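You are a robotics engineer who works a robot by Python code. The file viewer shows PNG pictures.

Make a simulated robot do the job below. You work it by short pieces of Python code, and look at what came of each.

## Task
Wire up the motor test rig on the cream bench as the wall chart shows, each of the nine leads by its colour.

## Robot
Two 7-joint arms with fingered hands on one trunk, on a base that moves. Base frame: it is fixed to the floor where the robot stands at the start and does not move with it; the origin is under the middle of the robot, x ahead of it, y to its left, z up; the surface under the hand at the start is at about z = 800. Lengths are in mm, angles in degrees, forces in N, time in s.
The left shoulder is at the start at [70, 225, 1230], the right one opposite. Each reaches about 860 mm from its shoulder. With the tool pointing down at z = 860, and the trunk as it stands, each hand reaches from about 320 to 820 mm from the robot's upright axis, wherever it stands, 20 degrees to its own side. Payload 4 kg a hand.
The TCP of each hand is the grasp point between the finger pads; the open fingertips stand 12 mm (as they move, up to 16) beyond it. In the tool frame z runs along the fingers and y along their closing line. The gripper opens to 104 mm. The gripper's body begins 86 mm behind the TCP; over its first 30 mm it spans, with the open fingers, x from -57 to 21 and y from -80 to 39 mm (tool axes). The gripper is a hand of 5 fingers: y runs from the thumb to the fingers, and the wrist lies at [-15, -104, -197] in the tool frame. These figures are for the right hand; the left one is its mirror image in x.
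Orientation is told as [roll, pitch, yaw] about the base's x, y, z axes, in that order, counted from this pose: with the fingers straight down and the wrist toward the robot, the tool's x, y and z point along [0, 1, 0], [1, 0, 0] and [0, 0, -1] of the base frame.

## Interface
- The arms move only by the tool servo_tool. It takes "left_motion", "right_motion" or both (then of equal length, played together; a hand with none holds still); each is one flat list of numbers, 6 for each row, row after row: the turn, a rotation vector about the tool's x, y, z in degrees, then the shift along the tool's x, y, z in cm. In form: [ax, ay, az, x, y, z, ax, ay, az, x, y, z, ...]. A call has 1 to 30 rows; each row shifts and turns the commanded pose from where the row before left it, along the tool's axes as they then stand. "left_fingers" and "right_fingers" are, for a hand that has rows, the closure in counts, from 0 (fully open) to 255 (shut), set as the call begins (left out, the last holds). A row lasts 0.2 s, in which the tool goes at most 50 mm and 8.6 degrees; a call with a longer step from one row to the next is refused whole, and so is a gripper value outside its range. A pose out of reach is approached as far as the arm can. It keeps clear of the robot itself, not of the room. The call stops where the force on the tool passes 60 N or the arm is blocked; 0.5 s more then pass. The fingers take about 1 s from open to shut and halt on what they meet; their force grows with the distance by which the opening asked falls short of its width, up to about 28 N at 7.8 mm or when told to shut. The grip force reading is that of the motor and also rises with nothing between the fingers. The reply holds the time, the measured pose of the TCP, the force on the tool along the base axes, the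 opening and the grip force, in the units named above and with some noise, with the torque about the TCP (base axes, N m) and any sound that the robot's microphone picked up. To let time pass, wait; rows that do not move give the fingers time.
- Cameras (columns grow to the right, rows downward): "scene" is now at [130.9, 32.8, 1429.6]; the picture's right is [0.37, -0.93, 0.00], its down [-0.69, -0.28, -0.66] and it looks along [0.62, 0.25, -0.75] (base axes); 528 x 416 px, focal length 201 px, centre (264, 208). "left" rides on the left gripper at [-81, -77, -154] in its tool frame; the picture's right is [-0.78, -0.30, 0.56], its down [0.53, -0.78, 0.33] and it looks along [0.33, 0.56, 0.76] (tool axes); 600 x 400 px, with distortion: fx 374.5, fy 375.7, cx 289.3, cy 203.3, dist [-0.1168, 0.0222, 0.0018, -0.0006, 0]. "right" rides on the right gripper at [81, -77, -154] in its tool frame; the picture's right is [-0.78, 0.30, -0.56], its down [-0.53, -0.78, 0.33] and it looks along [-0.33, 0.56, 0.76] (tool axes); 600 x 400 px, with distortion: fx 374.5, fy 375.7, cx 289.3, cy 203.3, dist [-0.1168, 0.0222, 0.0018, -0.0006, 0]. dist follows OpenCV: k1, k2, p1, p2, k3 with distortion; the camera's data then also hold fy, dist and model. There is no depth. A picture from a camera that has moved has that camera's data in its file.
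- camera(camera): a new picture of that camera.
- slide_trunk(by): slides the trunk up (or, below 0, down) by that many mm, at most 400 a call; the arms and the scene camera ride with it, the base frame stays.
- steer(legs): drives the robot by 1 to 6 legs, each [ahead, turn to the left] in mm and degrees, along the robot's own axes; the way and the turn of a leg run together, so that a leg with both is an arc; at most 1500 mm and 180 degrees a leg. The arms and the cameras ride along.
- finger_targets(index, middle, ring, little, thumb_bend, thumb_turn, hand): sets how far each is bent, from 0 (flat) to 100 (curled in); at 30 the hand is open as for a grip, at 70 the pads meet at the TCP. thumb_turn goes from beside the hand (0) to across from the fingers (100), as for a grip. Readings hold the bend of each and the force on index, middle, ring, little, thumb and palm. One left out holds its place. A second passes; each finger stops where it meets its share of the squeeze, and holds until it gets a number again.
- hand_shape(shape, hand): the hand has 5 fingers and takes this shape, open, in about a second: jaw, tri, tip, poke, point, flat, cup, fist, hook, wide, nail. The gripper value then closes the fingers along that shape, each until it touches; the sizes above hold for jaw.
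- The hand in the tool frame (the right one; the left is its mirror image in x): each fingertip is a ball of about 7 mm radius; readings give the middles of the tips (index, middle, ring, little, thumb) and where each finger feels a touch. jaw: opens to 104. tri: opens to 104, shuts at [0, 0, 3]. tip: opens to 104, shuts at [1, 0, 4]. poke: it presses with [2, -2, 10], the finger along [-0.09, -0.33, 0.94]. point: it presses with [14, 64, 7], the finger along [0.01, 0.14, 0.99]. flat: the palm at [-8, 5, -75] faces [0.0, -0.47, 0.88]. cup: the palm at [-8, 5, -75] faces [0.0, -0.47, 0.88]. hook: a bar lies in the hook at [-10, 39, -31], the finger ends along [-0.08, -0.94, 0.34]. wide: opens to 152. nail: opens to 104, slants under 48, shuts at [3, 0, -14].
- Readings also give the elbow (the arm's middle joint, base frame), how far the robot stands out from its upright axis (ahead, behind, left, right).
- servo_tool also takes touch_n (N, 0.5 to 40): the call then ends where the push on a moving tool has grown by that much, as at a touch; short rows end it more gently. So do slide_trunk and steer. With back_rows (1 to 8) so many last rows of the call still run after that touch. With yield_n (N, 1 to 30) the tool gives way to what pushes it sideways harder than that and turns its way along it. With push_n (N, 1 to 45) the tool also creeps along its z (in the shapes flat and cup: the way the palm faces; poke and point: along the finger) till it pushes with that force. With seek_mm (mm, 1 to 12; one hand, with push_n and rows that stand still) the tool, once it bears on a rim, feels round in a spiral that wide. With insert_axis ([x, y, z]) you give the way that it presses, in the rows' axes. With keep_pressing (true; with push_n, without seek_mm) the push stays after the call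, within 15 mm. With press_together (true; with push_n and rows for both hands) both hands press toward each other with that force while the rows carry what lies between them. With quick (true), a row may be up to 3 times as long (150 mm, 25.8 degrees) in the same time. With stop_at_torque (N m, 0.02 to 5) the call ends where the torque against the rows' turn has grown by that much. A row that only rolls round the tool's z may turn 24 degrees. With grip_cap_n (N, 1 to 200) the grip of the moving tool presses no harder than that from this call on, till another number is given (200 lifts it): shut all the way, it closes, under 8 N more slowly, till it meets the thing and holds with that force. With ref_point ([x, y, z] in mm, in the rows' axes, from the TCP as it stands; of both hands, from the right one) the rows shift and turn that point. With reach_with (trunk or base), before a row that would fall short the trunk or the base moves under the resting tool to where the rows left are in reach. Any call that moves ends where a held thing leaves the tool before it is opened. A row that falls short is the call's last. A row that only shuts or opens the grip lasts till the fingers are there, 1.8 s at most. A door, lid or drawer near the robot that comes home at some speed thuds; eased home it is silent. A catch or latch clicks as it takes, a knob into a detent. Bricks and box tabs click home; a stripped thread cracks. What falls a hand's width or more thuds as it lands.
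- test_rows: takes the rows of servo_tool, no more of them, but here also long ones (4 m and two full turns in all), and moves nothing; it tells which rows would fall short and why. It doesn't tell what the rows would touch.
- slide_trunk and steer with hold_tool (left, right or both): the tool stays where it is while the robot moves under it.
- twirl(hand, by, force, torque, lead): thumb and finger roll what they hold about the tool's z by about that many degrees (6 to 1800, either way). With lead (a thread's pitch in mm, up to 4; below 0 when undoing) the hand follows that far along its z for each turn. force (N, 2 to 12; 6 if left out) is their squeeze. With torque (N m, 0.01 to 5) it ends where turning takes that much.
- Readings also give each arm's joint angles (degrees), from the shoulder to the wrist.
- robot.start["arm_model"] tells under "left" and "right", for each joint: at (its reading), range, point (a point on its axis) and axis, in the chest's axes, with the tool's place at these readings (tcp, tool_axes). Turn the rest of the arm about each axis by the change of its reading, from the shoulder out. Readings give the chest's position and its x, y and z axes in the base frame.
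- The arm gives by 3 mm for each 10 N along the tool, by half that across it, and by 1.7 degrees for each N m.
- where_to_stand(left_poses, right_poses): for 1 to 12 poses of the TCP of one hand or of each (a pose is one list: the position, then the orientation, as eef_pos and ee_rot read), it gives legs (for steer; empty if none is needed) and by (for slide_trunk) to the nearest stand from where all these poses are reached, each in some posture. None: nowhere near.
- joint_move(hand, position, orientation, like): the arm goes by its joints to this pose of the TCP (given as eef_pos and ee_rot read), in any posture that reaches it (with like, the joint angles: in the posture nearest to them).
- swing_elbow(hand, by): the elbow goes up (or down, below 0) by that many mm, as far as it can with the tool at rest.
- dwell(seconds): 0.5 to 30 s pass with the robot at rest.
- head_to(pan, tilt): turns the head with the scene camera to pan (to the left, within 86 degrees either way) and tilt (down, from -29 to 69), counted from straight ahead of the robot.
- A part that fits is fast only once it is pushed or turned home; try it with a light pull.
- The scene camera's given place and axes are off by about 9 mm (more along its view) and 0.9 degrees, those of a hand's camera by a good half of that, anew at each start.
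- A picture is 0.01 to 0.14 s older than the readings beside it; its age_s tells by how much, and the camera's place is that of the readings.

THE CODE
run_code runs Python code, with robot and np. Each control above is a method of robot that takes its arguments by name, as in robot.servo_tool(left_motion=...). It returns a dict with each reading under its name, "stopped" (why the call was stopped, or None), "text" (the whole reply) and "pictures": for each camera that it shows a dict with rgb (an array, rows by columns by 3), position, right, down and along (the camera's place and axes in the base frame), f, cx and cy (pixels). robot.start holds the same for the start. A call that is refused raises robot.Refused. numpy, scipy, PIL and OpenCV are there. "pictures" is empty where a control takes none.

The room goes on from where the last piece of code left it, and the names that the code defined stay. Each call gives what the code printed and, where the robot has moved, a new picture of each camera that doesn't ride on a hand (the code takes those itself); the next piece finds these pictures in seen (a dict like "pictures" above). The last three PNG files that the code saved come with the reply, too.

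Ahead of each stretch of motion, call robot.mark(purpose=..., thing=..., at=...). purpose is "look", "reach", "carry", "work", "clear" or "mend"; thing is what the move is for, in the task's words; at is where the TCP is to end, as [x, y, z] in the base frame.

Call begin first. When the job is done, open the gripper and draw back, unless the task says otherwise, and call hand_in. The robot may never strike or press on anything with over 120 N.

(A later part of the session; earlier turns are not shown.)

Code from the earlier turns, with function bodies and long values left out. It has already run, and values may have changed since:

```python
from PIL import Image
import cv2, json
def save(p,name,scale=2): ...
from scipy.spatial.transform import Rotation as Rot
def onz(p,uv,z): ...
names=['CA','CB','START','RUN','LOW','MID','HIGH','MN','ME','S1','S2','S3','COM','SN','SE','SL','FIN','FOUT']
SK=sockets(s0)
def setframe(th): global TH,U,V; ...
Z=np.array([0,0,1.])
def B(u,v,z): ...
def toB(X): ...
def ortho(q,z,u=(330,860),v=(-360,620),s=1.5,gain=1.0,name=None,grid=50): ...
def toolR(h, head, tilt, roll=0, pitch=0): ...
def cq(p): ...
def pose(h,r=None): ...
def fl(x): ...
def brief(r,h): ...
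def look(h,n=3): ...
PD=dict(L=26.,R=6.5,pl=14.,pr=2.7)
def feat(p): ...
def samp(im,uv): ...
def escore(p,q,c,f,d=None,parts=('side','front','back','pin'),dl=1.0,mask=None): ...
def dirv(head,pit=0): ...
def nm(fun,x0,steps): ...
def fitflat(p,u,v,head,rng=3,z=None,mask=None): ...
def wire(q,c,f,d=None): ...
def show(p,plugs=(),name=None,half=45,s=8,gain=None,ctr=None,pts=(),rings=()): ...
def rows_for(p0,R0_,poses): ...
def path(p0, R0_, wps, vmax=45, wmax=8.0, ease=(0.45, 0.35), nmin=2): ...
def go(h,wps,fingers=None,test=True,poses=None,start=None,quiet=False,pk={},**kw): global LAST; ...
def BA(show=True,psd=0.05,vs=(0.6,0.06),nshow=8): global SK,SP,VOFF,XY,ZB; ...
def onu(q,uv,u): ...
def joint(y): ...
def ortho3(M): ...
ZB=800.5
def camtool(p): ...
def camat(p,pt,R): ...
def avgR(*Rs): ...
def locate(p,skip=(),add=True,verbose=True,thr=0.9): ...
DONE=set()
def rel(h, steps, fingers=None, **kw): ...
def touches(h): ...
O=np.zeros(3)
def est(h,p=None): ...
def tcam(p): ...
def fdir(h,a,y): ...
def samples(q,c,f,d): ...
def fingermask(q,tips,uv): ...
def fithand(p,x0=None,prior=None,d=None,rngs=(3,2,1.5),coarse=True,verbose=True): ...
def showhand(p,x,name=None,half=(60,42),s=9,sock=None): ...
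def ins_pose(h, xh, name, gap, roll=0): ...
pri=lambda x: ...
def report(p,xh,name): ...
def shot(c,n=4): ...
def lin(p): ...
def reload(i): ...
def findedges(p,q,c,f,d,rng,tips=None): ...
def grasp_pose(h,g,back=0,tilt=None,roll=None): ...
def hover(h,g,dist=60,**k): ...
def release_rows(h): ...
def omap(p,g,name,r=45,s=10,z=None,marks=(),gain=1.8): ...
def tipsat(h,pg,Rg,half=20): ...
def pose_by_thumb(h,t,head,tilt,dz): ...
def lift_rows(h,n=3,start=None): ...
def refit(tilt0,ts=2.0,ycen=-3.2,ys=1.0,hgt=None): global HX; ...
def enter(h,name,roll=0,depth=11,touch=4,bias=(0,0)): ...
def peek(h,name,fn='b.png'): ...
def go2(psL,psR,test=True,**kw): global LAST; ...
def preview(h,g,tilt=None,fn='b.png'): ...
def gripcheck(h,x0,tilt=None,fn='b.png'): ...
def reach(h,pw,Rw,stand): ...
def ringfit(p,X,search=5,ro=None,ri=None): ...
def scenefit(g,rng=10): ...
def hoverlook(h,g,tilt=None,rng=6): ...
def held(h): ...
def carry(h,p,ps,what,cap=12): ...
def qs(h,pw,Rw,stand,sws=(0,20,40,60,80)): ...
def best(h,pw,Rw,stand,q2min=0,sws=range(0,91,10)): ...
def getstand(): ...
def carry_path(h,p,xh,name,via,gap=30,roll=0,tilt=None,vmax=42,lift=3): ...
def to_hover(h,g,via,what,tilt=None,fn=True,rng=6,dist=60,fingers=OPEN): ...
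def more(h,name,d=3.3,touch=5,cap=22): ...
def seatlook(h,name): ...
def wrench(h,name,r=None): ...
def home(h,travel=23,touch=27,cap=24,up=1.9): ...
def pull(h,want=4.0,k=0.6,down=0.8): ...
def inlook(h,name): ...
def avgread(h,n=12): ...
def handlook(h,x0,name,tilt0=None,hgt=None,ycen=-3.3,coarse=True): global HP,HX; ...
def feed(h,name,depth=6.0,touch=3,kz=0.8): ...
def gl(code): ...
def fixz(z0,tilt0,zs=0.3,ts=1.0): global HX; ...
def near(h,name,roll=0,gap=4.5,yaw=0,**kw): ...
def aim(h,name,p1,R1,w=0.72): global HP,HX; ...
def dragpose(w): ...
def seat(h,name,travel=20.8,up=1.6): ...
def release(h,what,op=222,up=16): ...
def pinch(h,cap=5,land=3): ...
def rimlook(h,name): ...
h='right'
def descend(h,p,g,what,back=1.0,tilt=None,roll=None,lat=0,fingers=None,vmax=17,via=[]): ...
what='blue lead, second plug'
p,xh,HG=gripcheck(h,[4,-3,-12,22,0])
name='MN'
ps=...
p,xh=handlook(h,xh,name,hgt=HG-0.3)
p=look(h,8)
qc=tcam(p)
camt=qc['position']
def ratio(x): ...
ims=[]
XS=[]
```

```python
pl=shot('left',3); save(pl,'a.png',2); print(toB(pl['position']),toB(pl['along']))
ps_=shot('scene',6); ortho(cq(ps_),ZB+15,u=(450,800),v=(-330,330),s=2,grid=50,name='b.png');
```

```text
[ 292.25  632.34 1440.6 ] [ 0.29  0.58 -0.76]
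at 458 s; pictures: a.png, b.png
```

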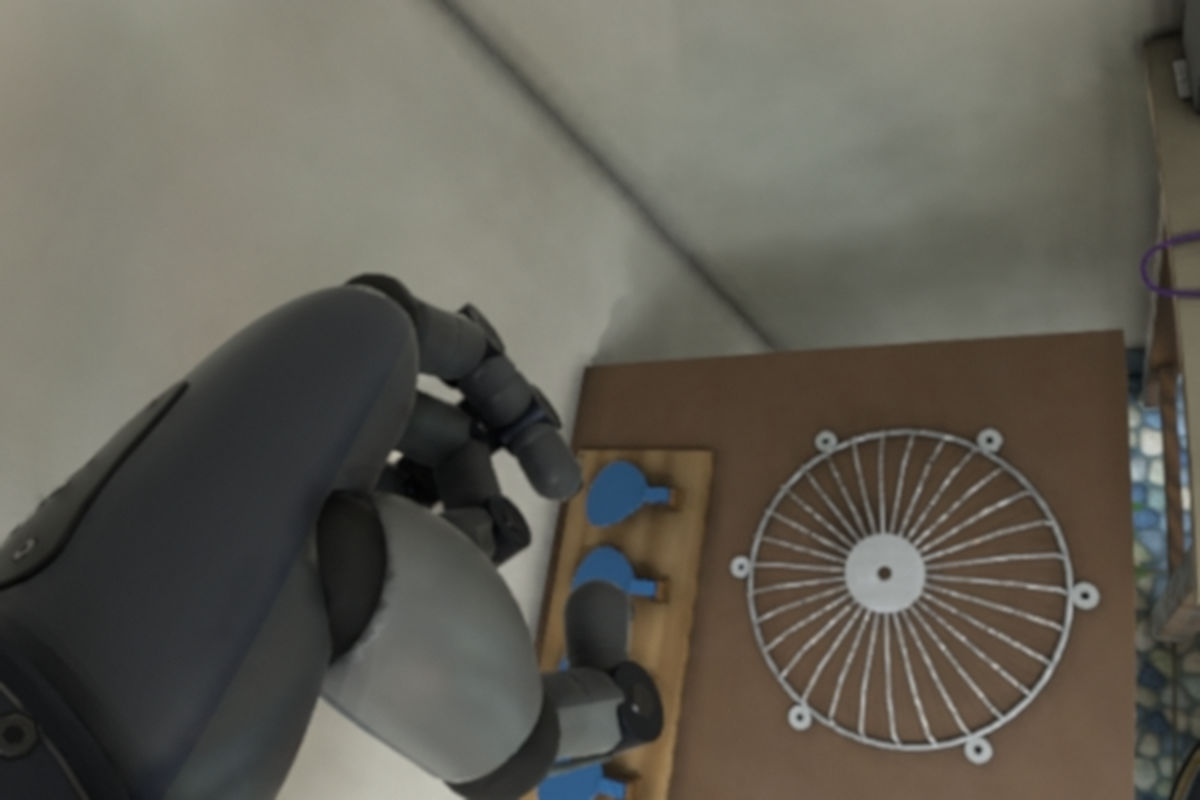

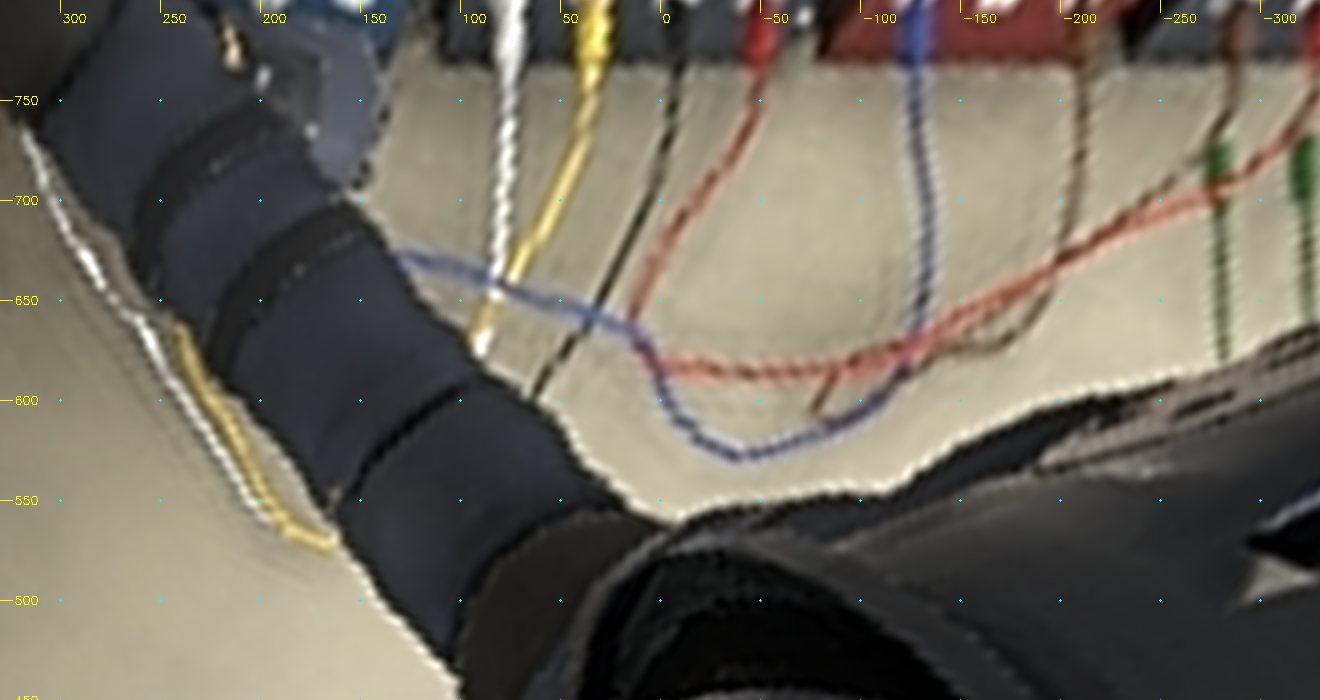

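```python
HP=p
HX=fithand(p,[4.2,-2.3,-8.9,14.5,-12],prior=lambda x:[(x[2]+9.0)/0.15,(ratio(x)-0.195)/0.004],coarse=False,rngs=(2.5,2,1.5)); report(p,HX,name)
showhand(p,HX,'a.png',half=(55,30),s=8)
def tip_pose(X,name,gap,tilt,head,roll,dz=0):
    R=toolR(h,head,tilt,roll); tip=X[:3]+fdir(h,X[3],X[4])*(PD['L']/2+PD['pl']); return SK[name]-U*gap+Z*dz-R@tip,R
p1,R1=tip_pose(HX,name,4.8,20,-5,6,0.2); print(toB(p1),'cam',toB(p1+R1@camt),'plug axis',toB(R1@fdir(h,HX[3],HX[4])))
robot.mark(purpose='work',thing='blue lead into MOTOR N',at=fl(p1+U*18))
st=p['est']; L=(p1-st[0])@U
r=go(h,[(p1-U*L*0.45,R1),(p1,R1)],start=st,pk=dict(vmax=9,wmax=4,ease=(0.7,0.35))); touches(h)
d=aim(h,name,p1,R1); print(ratio(HX))
```

```text
in hand [  4.03  -2.24  -9.    14.92 -11.73  -0.03  -0.23] sd [0.12 0.12 0.15 0.27 0.4 ] n [22, 9, 7, 13] tip [29.   -7.6  -2.35]
  tip-socket (u,v,z) [-25.98   3.09   0.29] yaw 8.6 pitch 7.6
[743.79 193.76 836.53] cam [ 767.59  245.4  1008.17] plug axis [0.99 0.11 0.11]
t 458.7 stop None | tcp [742.3  195.98 836.2 ] rpy [20.0, 6.2, -81.2] | F [ 0.56  0.17 -0.5 ] gap 3.3 grip 12.5 ff [11.5, 0.0, 0.0, 0.0, 10.9, 0.0] 
   q [18.4, 6.8, -11.9, 66.9, -24.9, -91.2, 137.8] elb [ 410.85  118.31 1079.8 ] chest 1384.6 tips [6.0, 8.2, -13.0] [1.6, -13.0, -15.3]
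    {"right joints allow a turn about the tool's z of": [140.0, -360.0], 'right_touch': [[4.6, 2.6, -10.1], None, None, None, [4.7, -7.7, -10.0]]}
   rows 4 miss [-1.49  2.22 -0.33] [0.2  0.03 0.17]
   touch 0 [4.6, 2.6, -10.1] z 846.9
   touch 4 [4.7, -7.7, -10.0] z 848.0
  readings-commanded [-1.49  1.18 -0.7 ] ring (array([1.  , 1.35]), np.float64(0.66)) shift [ 0.55 -0.36  0.14]
  in hand [  4.37  -2.33  -9.01  15.25 -11.47  -0.03  -0.27] sd [0.15 0.14 0.23 0.47 0.49] n [22, 7, 6, 13] tip [29.33 -7.58 -2.2 ]
  tip-socket (u,v,z) [-4.97  0.44 -0.18] yaw 6.0 pitch 5.8
0.18617637968868364
at 459 s; pictures: scene, a.png, b.png
```

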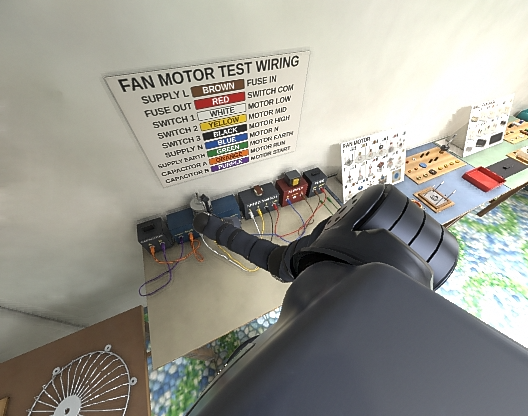

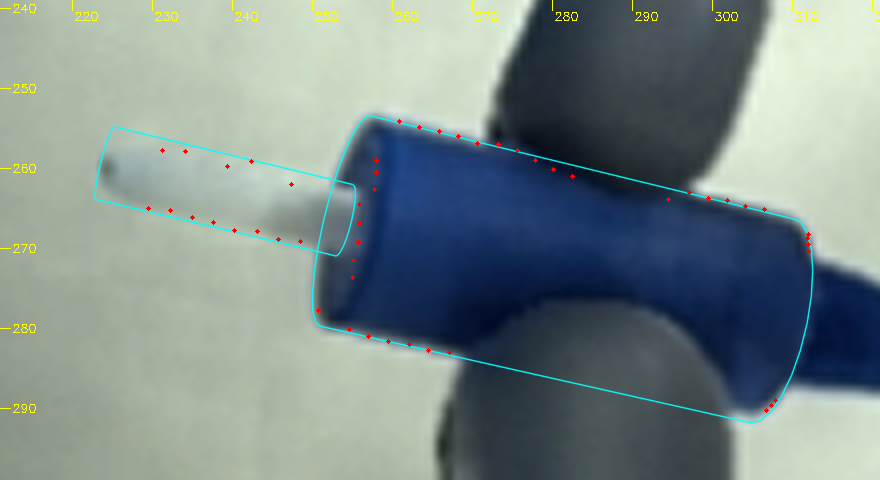

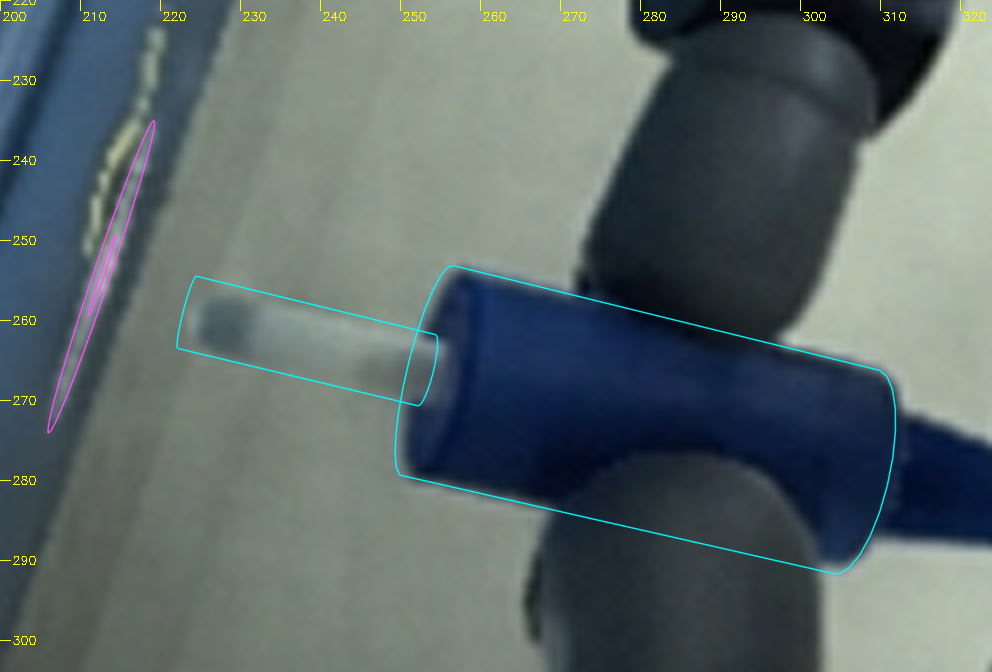

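```python
HX[:3]+=HP['est'][1].T@((V*0.95-Z*0.31)*0.35)
def inlook2(h,name,rt=None,zs=0.4,z0=None):
    p=look(h,6); pt,R=locate(p,skip=names)
    xh=fithand(p,HX,prior=lambda x:[(x[2]-(z0 or HX[2]))/zs,(x[3]-HX[3])/0.7],coarse=False,rngs=(3,2,1.5)); dd=report(p,xh,name)
    show(p,[(pt+R@xh[:3],R@fdir(h,xh[3],xh[4]))],'b.png',ctr=(268,264),half=(62,42),rings=[SK[name]],s=8,gain=2.2); return p,xh,dd
dd,slip=feed(h,name,depth=5.5,touch=2.5,kz=2)
```

```text
tip-socket (u,v,z) [-4.97  0.77 -0.29] yaw 6.0 pitch 5.8
t 460.8 stop stopped in row 7 (right hand): the force on the tool changed by as much as was asked; the commanded pose now lies on the row's line, as far along as the tool got | tcp [752.11 193.6  838.1 ] rpy [20.1, 6.2, -81.1] | F [-0.56 -0.17 -0.1 ] gap 3.3 grip 12.3 ff [11.3, 0.1, 0.0, 0.0, 11.4, 0.0] 
   q [19.9, 6.9, -11.6, 64.9, -24.8, -90.4, 137.5] elb [ 416.69  122.86 1083.7 ] chest 1384.7 tips [6.0, 8.2, -13.0] [0.7, -13.8, -15.1]
    {"right joints allow a turn about the tool's z of": [120.0, -360.0], 'stopped in row 7 (right hand)': "the force on the tool changed by as much as was asked; the commanded pose now lies on the row's line, as far along as the tool got", 'right_touch': [[4.5, 2.5, -10.7], None, None, None, [3.8, -8.4, -10.2]]}
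   rows 7 miss [-0.66 -1.69  1.35] [ 0.02 -0.1   0.09]
   touch 0 [4.5, 2.5, -10.7] z 849.4
   touch 4 [3.8, -8.4, -10.2] z 849.8
  F [-0.56 -0.17 -0.1 ] T about TCP [ 0.01 -0.02  0.05] about the pin [ 0.   -0.02  0.05] tcp-socket [-23.38  -4.13 -11.09]
  in hand [  4.56  -2.33  -8.84  15.42 -12.91  -0.06  -0.38] sd [0.27 0.25 0.5  0.99 0.6 ] n [21, 14, 0, 13] tip [29.37 -8.23 -2.  ]
  tip-socket (u,v,z) [ 3.69 -0.06  0.99] yaw 7.5 pitch 5.9
  slip in hand -0.2
at 461 s; pictures: scene, b.png
```

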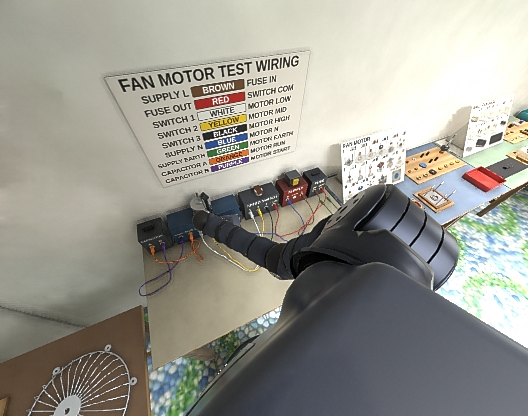

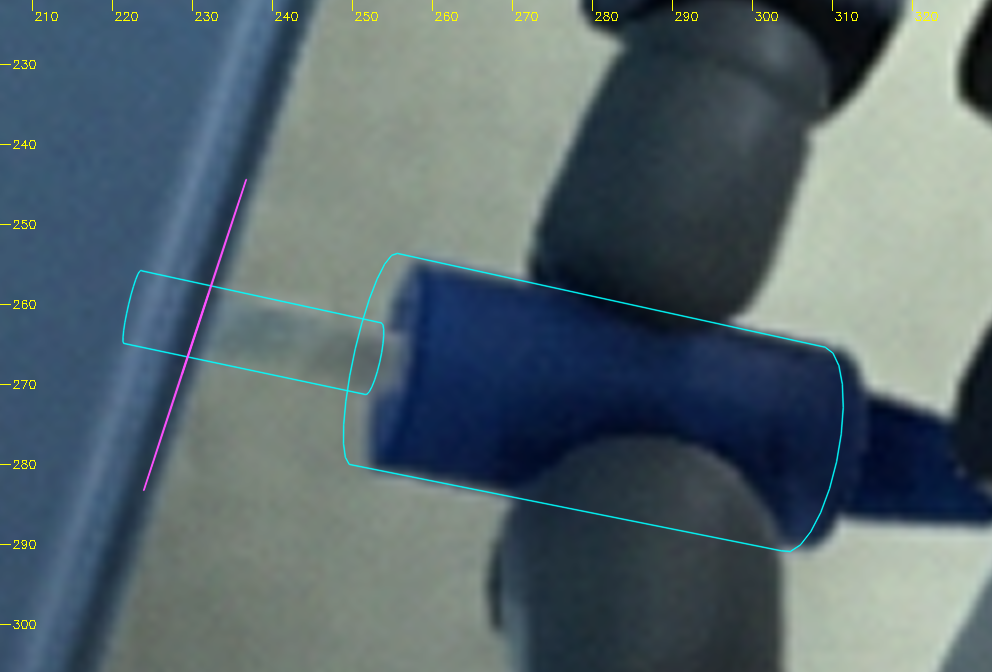

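```python
p=look(h,10); pt,R=locate(p,skip=names); print(toB(pt))
ims=[]
for t0 in (15.5,18):
    x0=np.array([3.2,-2.2,-9.4,t0,-12])
    x=fithand(p,x0,prior=lambda x:[(x[2]+9.4)/0.2,(x[3]-t0)/0.3],coarse=False,rngs=(2,1.5)); report(p,x,name); print(ratio(x))
    ims.append(show(p,[(pt+R@x[:3],R@fdir(h,x[3],x[4]))],None,ctr=(268,267),half=(55,28),rings=[SK[name]],s=9,gain=2.2))
Image.fromarray(np.vstack(ims)).save('a.png')
Image.fromarray(cv2.resize(np.clip(p['rgbf'][235:305,210:335]*2.1,0,255).astype(np.uint8),None,fx=10,fy=10,interpolation=cv2.INTER_CUBIC)).save('b.png')
```

```text
[751.8  193.08 837.37]
  in hand [  3.8   -2.29  -9.48  15.66 -12.88  -0.04  -0.39] sd [0.15 0.13 0.2  0.29 0.48] n [20, 8, 8, 13] tip [28.58 -8.17 -2.53]
  tip-socket (u,v,z) [ 2.76 -0.06  1.2 ] yaw 7.5 pitch 5.7
0.1928556913415343
  in hand [  3.58  -2.2   -9.43  18.04 -11.92  -0.04  -0.39] sd [0.13 0.13 0.19 0.29 0.45] n [21, 8, 8, 13] tip [28.14 -7.65 -1.43]
  tip-socket (u,v,z) [ 2.69 -0.45 -0.03] yaw 6.8 pitch 3.3
0.15010955086233585
at 461 s; pictures: a.png, b.png
```

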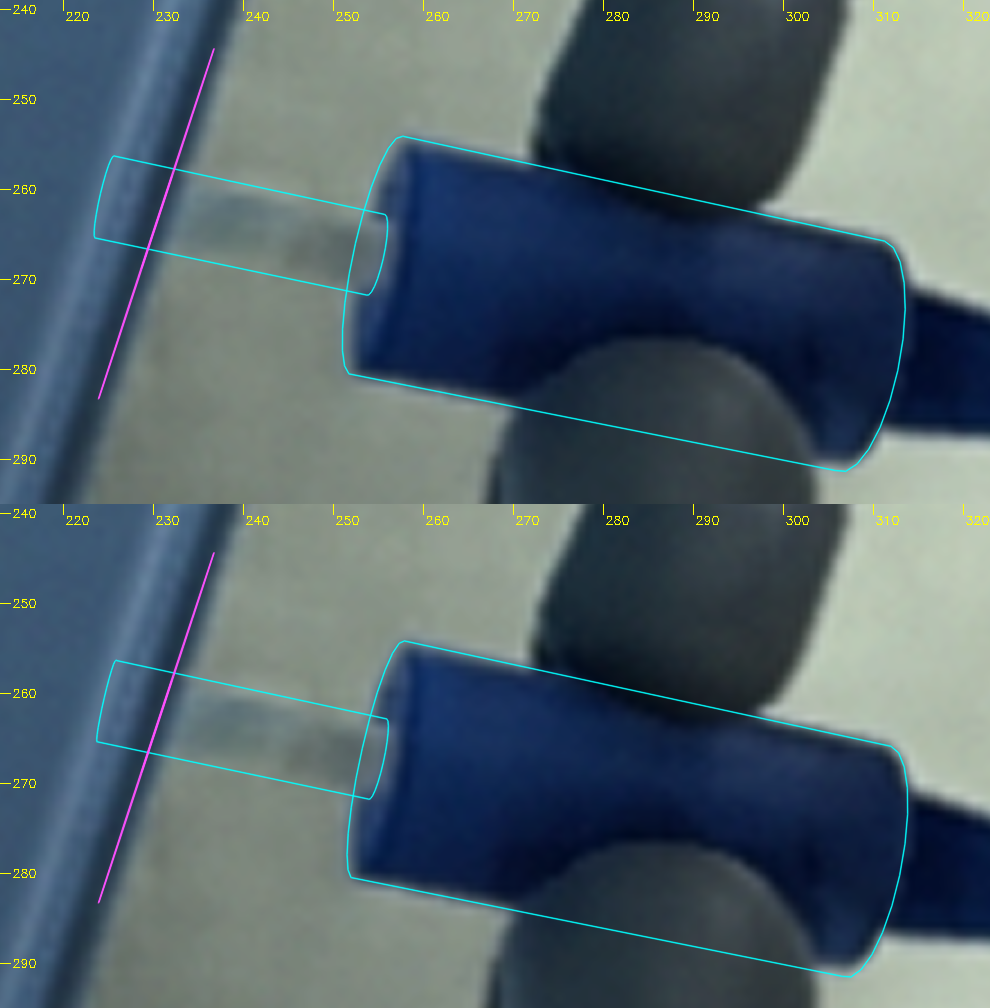

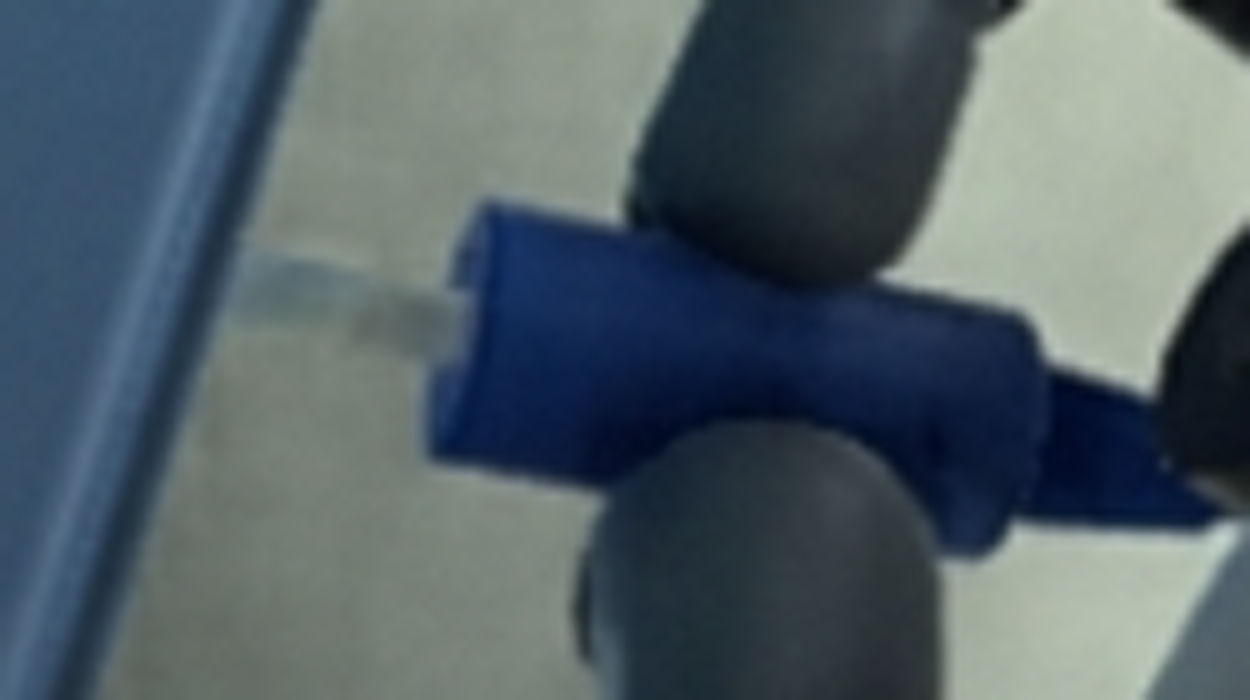

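```python
HP,HX=p,x
c0=pt+R@HX[:3]; print('centre',toB(c0-SK[name]))
R2=toolR(h,-3,22,5.5); c1=SK[name]+U*((c0-SK[name])@U+1.5)+V*0.3+Z*0.2
from scipy.spatial.transform import Slerp
sl=Slerp([0,1],Rot.from_matrix([R,R2])); ps=[]
for s_ in (0.2,0.5,0.8,1.0):
    Rs=sl(s_).as_matrix(); ps.append((c0+(c1-c0)*s_-Rs@HX[:3],Rs))
r=go(h,None,poses=ps,start=(pt,R),test=False); touches(h); wrench(h,name)
p=look(h,8); pt,R=locate(p,skip=names)
x=fithand(p,[3.2,-2.2,-9.6,22,-4],prior=lambda x:[(x[2]+9.6)/0.3,(x[3]-22)/0.7],coarse=True,rngs=(3,2,1.5)); report(p,x,name)
show(p,[(pt+R@x[:3],R@fdir(h,x[3],x[4]))],'b.png',ctr=(268,267),half=(60,35),rings=[SK[name]],s=9,gain=2.2);
```

```text
centre [-23.48  -3.55  -1.56]
t 461.8 stop None | tcp [752.59 197.71 838.1 ] rpy [22.0, 5.4, -79.5] | F [-2.51 -1.45  0.2 ] gap 3.3 grip 11.9 ff [12.5, 0.0, 0.0, 0.1, 11.1, 0.0] 
   q [19.1, 6.9, -13.0, 65.7, -26.4, -89.3, 138.2] elb [ 415.76  120.72 1079.3 ] chest 1385.2 tips [3.1, 7.9, -13.1] [3.1, -13.3, -15.2]
    {"right joints allow a turn about the tool's z of": [150.0, -360.0], 'right_touch': [[3.1, 3.4, -10.8], None, None, None, [3.2, -8.5, -12.0]]}
   rows 4 miss [-1.06  0.91 -1.04] [-0.1  -0.02 -0.13]
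   touch 0 [3.1, 3.4, -10.8] z 848.9
   touch 4 [3.2, -8.5, -12.0] z 851.2
  F [-2.51 -1.45  0.2 ] T about TCP [ 0.03 -0.01 -0.02] about the pin [0.01 0.03 0.02] tcp-socket [-22.9   -0.02 -11.09]
  in hand [ 2.99 -2.45 -9.6  21.89 -1.11 -0.07 -0.43] sd [0.16 0.16 0.28 0.65 0.5 ] n [23, 15, 8, 16] tip [27.48 -2.96  0.24]
  tip-socket (u,v,z) [ 1.98  0.45 -0.77] yaw -2.0 pitch 0.2
at 462 s; pictures: scene, b.png
```

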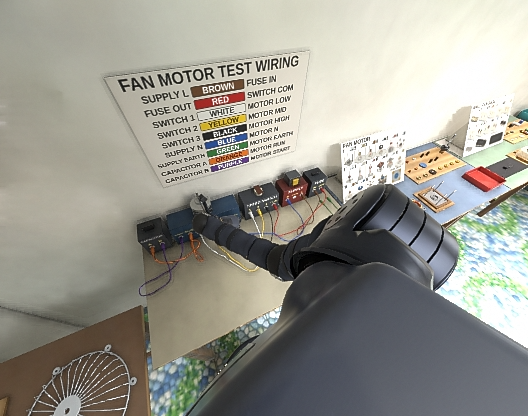

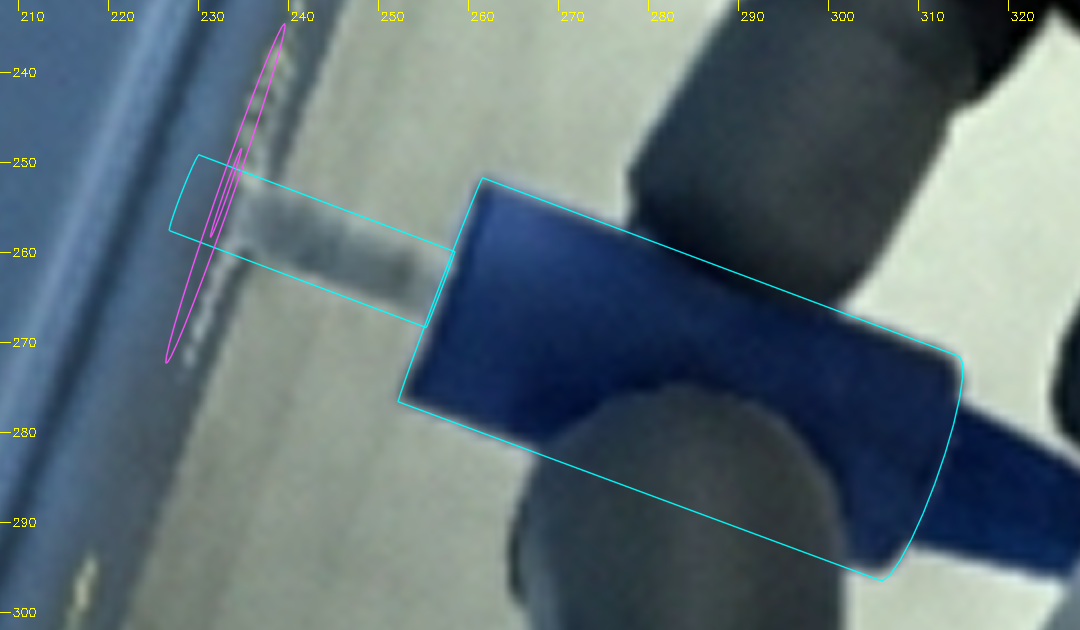

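```python
HP,HX=p,x
def seat(h,name,travel=20.8,up=1.6,side=0):
    r=rel(h,[(U*0.6+V*side/2,O),(U*1.0+V*side/2,O),(U*1.2,O)],grip_cap_n=24,fingers=255,quiet=True); print('  grip',r[h+'_grip_force']); touches(h); wrench(h,name)
    if r[h+'_grip_force']<17: print('grip did not rise'); inlook(h,name); return False
    n=int(round(travel/2.1))
    r=rel(h,[(U*travel/n+Z*up/n,O)]*n,touch_n=24); touches(h); wrench(h,name); ok='snap' in str(r.get('heard'))
    if ok:
        r=pull(h,4.0,0.63); F=np.array(r[h+'_mean force'])@U; print('  pull %.1f N'%F); DONE.add(name)
    seatlook(h,name); return ok
ok=seat(h,name,20.5,1.1,side=-0.9); print(ok)
```

```text
grip 23.9
   touch 0 [1.3, 2.8, -9.9] z 847.5
   touch 4 [4.9, -8.3, -10.5] z 850.4
  F [-3.84  0.72 -0.4 ] T about TCP [ 0.04 -0.02  0.07] about the pin [0.04 0.01 0.05] tcp-socket [-21.41  -0.28 -11.09]
t 465.0 stop None | tcp [767.91 196.36 839.8 ] rpy [21.6, 5.3, -79.6] | F [-18.77   0.23  -0.4 ] gap 2.9 grip 24.3 ff [25.6, 0.0, 0.0, 0.1, 24.6, 0.0] 
   q [22.4, 6.9, -12.4, 60.8, -25.9, -87.6, 137.7] elb [ 431.27  126.12 1089.7 ] chest 1385.2 tips [3.1, 7.9, -13.1] [-1.0, -11.8, -14.0]
    {"right joints allow a turn about the tool's z of": [90.0, -360.0], 'heard': 'snap', 'right_touch': [[2.3, 4.1, -11.1], None, None, None, [1.2, -7.1, -10.9]]}
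   rows 10 miss [-6.67 -1.09  0.6 ] [-0.07  0.39 -0.26]
   touch 0 [2.3, 4.1, -11.1] z 850.5
   touch 4 [1.2, -7.1, -10.9] z 851.0
  F [-18.77   0.23  -0.4 ] T about TCP [ 0.03 -0.15 -0.02] about the pin [ 0.03  0.02 -0.05] tcp-socket [-7.58 -1.37 -9.39]
t 466.3 stop None | tcp [765.69 197.   838.4 ] rpy [22.1, 5.4, -79.4] | F [ 4.76 -0.74 -0.6 ] gap 2.5 grip 24.0 ff [23.3, 0.1, 0.1, 0.0, 23.8, 0.0] 
   q [20.9, 6.9, -12.4, 63.1, -26.4, -88.1, 137.7] elb [ 422.78  125.5  1084.3 ] chest 1385.6 tips [3.1, 7.9, -13.1] [0.8, -12.2, -14.6]
    {"right joints allow a turn about the tool's z of": [120.0, -360.0], 'left_mean force': [-0.16, 0.37, -0.13], 'right_mean force': [3.56, -0.03, -0.37], 'right_touch': [[3.7, 2.9, -9.5], None, None, None, [2.8, -7.6, -11.4]]}
   rows 6 miss [12.14  0.64 -0.6 ] [ 0.19 -0.47  0.15]
  pull 3.5 N
True
at 466 s; pictures: scene, b.png, a.png
```

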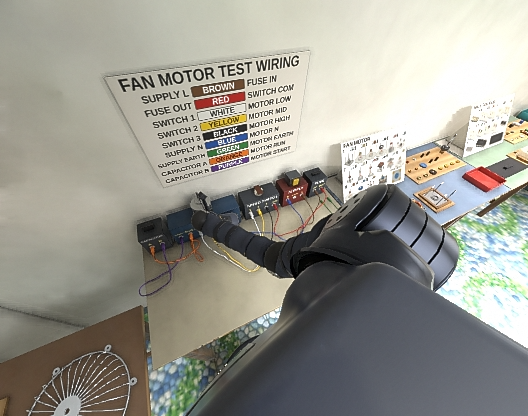

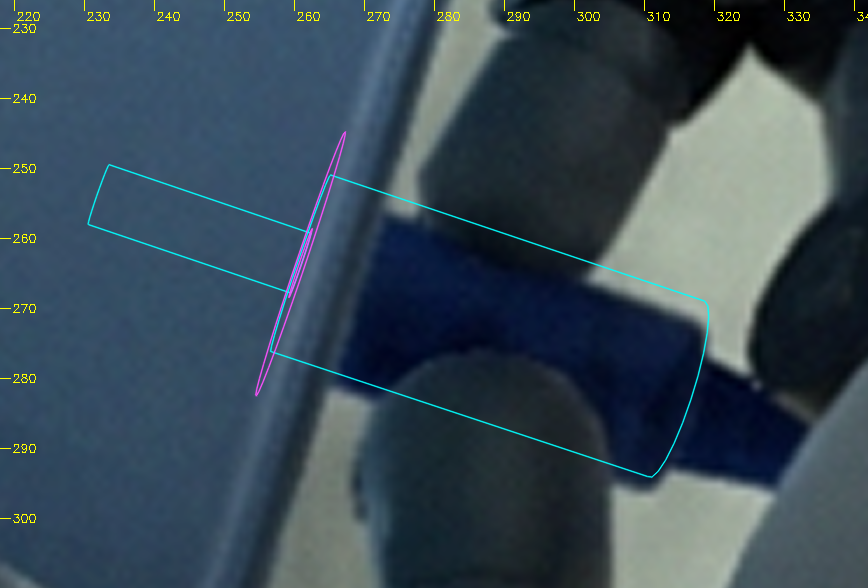

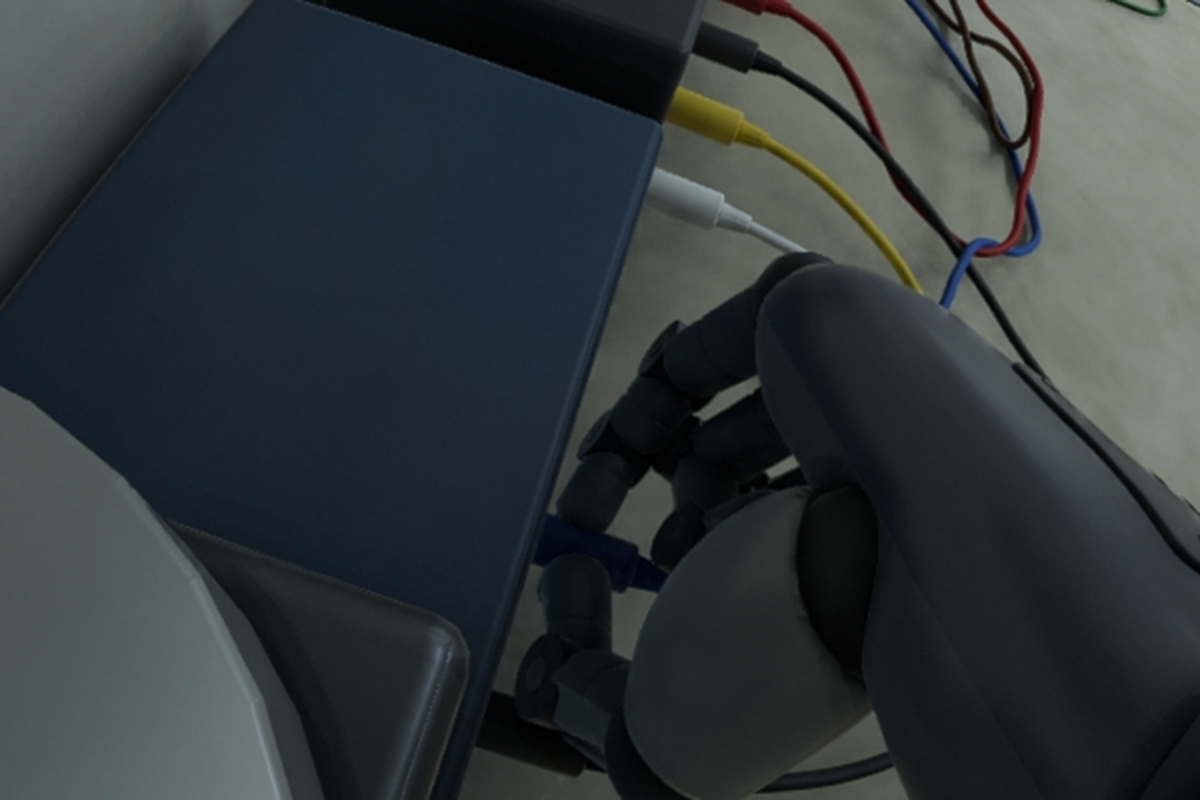

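```python
release(h,what)
what='green lead'
pt,R=pose(h)
wps=[(B(735,190,886),toolR(h,-3,22,3)),(B(640,20,915),toolR(h,-5,22,0)),(B(510,-220,895),toolR(h,-8,22,0)),(B(455,-312,852),toolR(h,-8,22,0))]
ps=path(pt,R,wps,ease=(0.45,0.35))
ext=ps+[(B(486,-316,795),wps[-1][1]),(B(410,-295,795),wps[-1][1]),(B(640,-280,795),toolR(h,0,22,0))]
print(len(ps),robot.test_rows(right_motion=rows_for(pt,R,ext))['text'])
```

```text
t 467.7 stop None | tcp [760.31 196.86 853.8 ] rpy [22.0, 5.4, -79.4] | F [-0.56  0.65 -0.7 ] gap 13.9 grip 0.0 ff [0.0, 0.1, 0.0, 0.0, 0.0, 0.1] 
   q [19.8, 7.1, -12.1, 67.6, -26.4, -91.1, 136.2] elb [ 418.79  121.32 1084.  ] chest 1385.4 tips [3.3, 14.4, -12.8] [2.2, -15.2, -15.4]
    {"right joints allow a turn about the tool's z of": [140.0, -360.0]}
   rows 4 miss [-2.42  0.3  -0.43] [-0.02  0.1   0.01]
16 every row is in reach
right fingertips at the last pose, as now bent (base frame): [[689.0, -136.0, 809.0], [661.0, -125.0, 838.0], [643.0, -126.0, 840.0], [630.0, -128.0, 842.0], [680.0, -108.0, 811.0]]
at 468 s; pictures: scene
```

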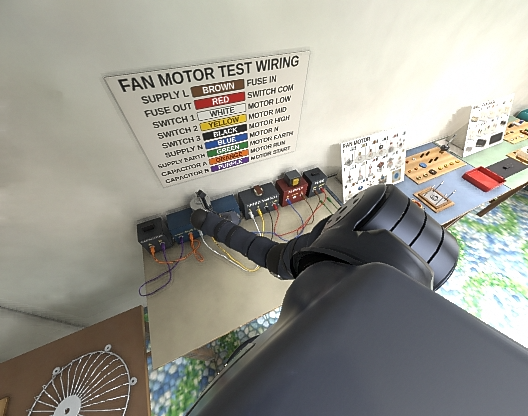

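```python
robot.mark(purpose='reach',thing='green lead (its loop)',at=fl(B(486,-316,795)))
r=go(h,None,poses=ps,fingers=248,test=False)
p=look(h,5); pt,R=locate(p); save(p,'b.png',2)
ortho(cq(p),ZB+2,u=(400,780),v=(-460,-120),s=3,name='a.png',gain=1.5,grid=20);
```

```text
t 471.4 stop None | tcp [ 456.36 -311.83  851.8 ] rpy [21.9, 0.2, -84.0] | F [ 0.75 -0.29 -0.6 ] gap 3.8 grip 0.1 ff [0.0, 0.0, 0.0, 0.0, 0.0, 0.0] 
   q [-55.0, 22.8, 35.7, 92.5, -1.1, -47.6, 125.1] elb [ 132.21 -126.52 1201.1 ] chest 1385.5 tips [4.5, 9.2, -13.9] [3.2, -9.0, -14.7]
    {"right joints allow a turn about the tool's z of": [170.0, -340.0]}
   rows 16 miss [ 1.36  0.17 -0.2 ] [0.19 0.12 0.37]
at 471 s; pictures: scene, b.png, a.png
```

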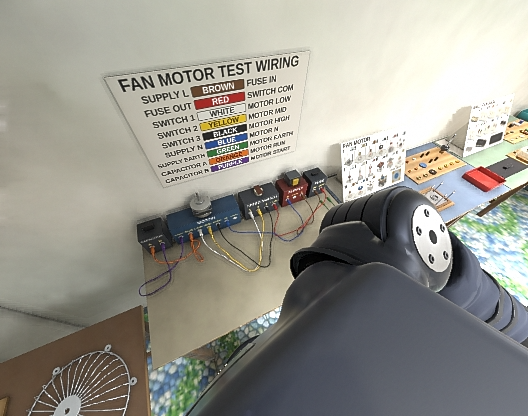

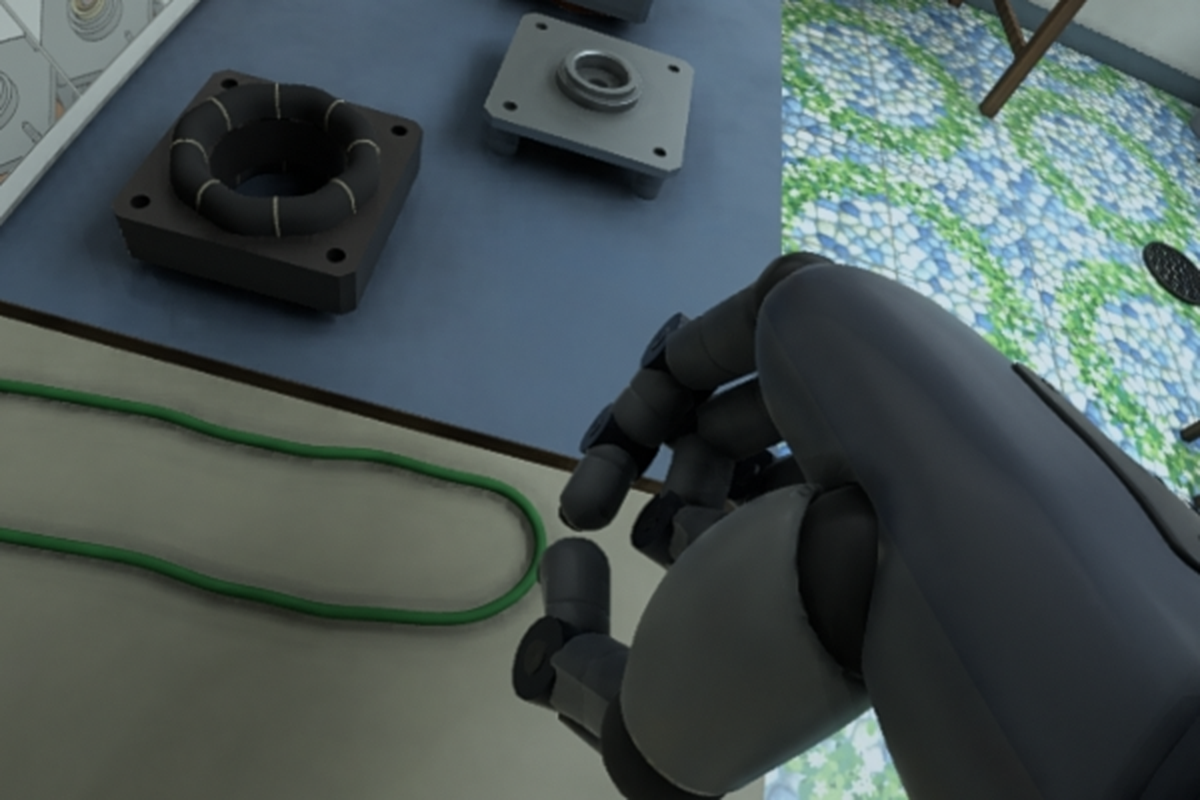

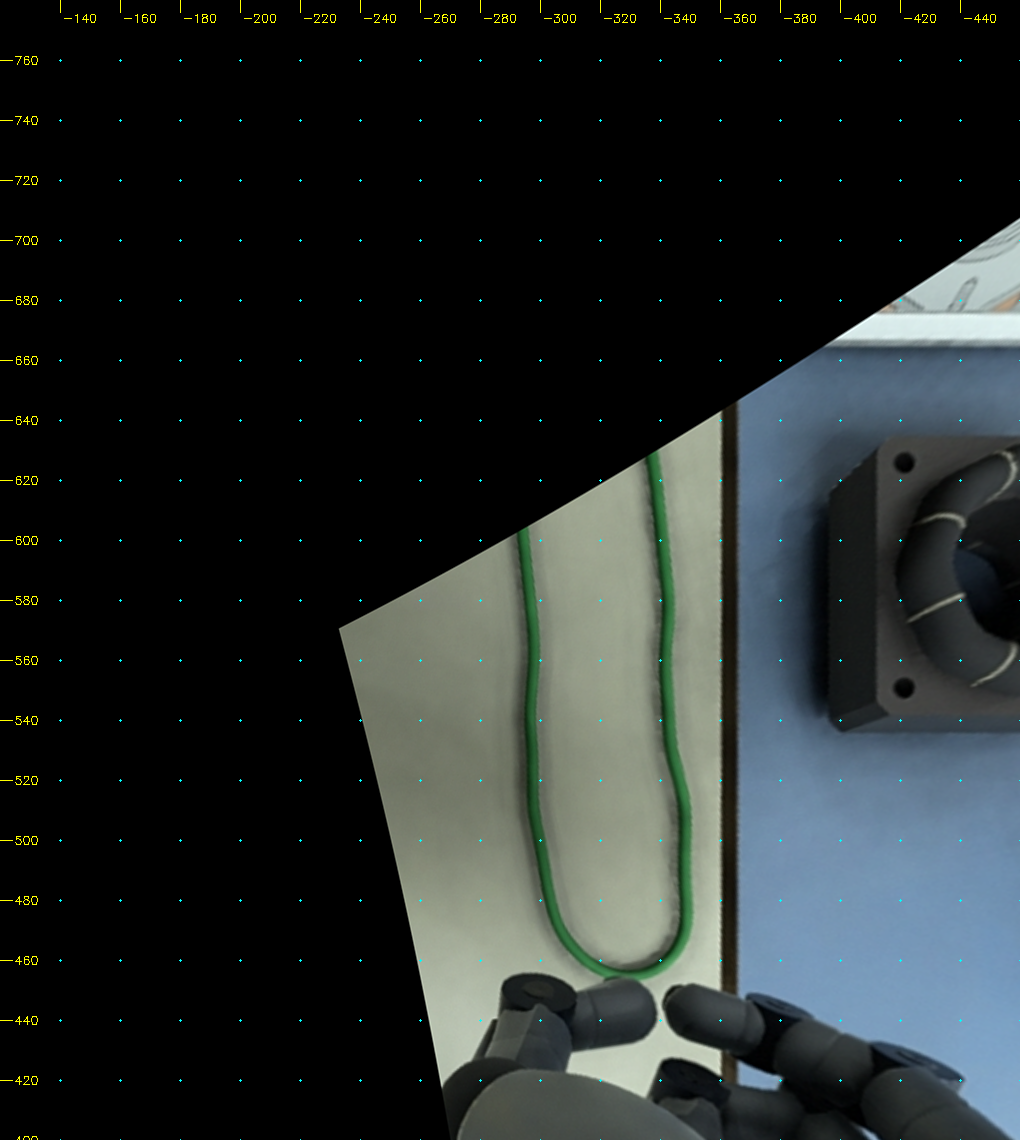

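```python
pg,Rg=grasp_pose(h,(474,-325,-8),0)
ps=path(*p['est'],[(pg+Z*16-U*1,Rg),(pg+Z*2.0,Rg)],vmax=18,wmax=5,ease=(0.6,0.3))
r=go(h,None,poses=ps,start=p['est'],fingers=252); touches(h)
p=look(h,3); locate(p); save(p,'a.png',2)
```

```text
t 472.9 stop None | tcp [ 476.24 -326.63  799.5 ] rpy [22.0, 0.3, -84.5] | F [ 0.1  -0.02  0.  ] gap 0.0 grip 4.8 ff [0.0, 0.0, 0.1, 0.1, 0.0, 0.0] 
   q [-44.8, 25.2, 32.2, 76.8, -4.5, -41.3, 125.5] elb [ 176.28 -120.02 1163.5 ] chest 1385.3 tips [4.2, 5.9, -14.3] [3.0, -6.0, -15.8]
    {"right joints allow a turn about the tool's z of": [130.0, -120.0]}
   rows 5 miss [-0.58 -0.63  1.93] [ 0.3   0.03 -0.13]
at 473 s; pictures: scene, a.png
```

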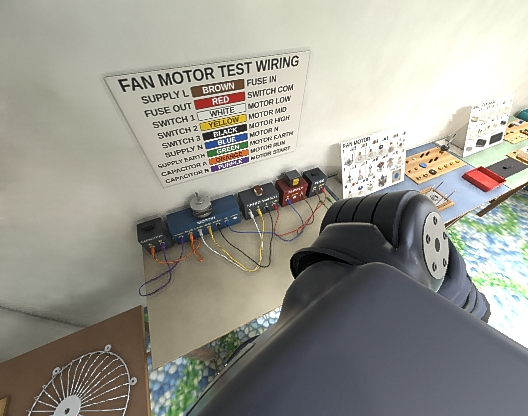

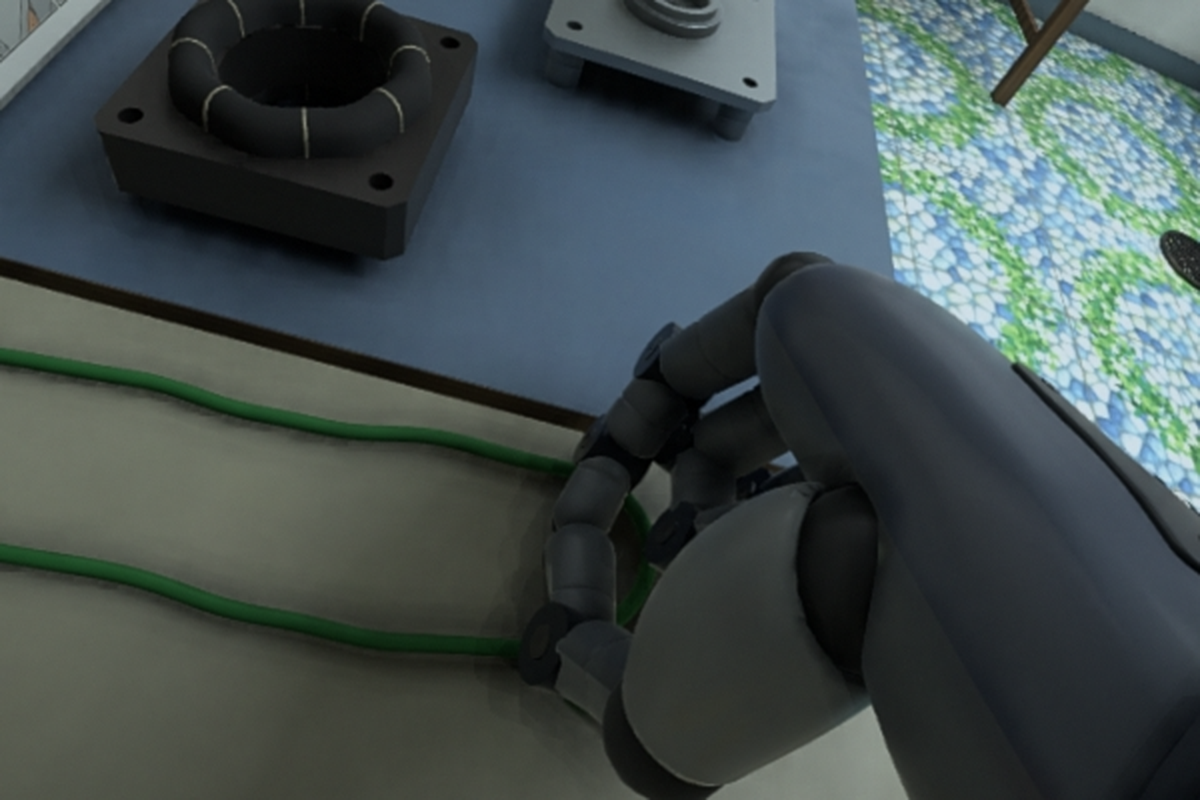

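```python
print('front edge',toB(onz(cq(p),(440,100),ZB)) if True else '')
pt,R=pose(h)
dn=fl(R.T@-Z)
wps=[(pt-Z*3.5-U*3,R),(pt-Z*3.5-U*40+V*6,R),(pt-Z*3.5-U*66+V*34,R),(pt-Z*3.5-U*71+V*70,R)]
ps=[(pt-Z*2.5,R),(pt-Z*3.5,R)]+path(pt-Z*3.5,R,wps[1:],vmax=13,ease=(0.4,0.4))
robot.mark(purpose='work',thing='green lead (draw it from under the other leads)',at=fl(ps[-1][0]))
r=go(h,None,poses=ps,push_n=2.0,insert_axis=dn); touches(h)
p=look(h,3); locate(p); save(p,'b.png',2)
a=ortho(cq(p),ZB+3,u=(380,780),v=(-400,-100),s=2.2,gain=1.5,grid=20)
ps_=shot('scene',6); b=ortho(cq(ps_),ZB+6,u=(380,780),v=(-400,-100),s=2.2,grid=20)
Image.fromarray(np.hstack([a,b])).save('a.png')
```

```text
front edge [ 377.81 -495.49  800.32]
t 476.0 stop None | tcp [ 403.84 -258.14  793.6 ] rpy [21.8, -0.1, -84.6] | F [-0.62 -1.29  3.1 ] gap 0.0 grip 4.9 ff [0.1, 0.1, 0.1, 0.1, 0.0, 0.0] 
   q [-49.4, 9.3, 33.7, 90.1, -16.7, -42.6, 127.0] elb [ 102.58  -59.86 1159.  ] chest 1385.4 tips [4.2, 5.9, -14.3] [3.0, -6.0, -15.8]
    {"right joints allow a turn about the tool's z of": [180.0, -330.0]}
   rows 13 miss [-1.4  -1.51 -2.4 ] [-0.42  0.16 -0.1 ]
at 476 s; pictures: scene, b.png, a.png
```

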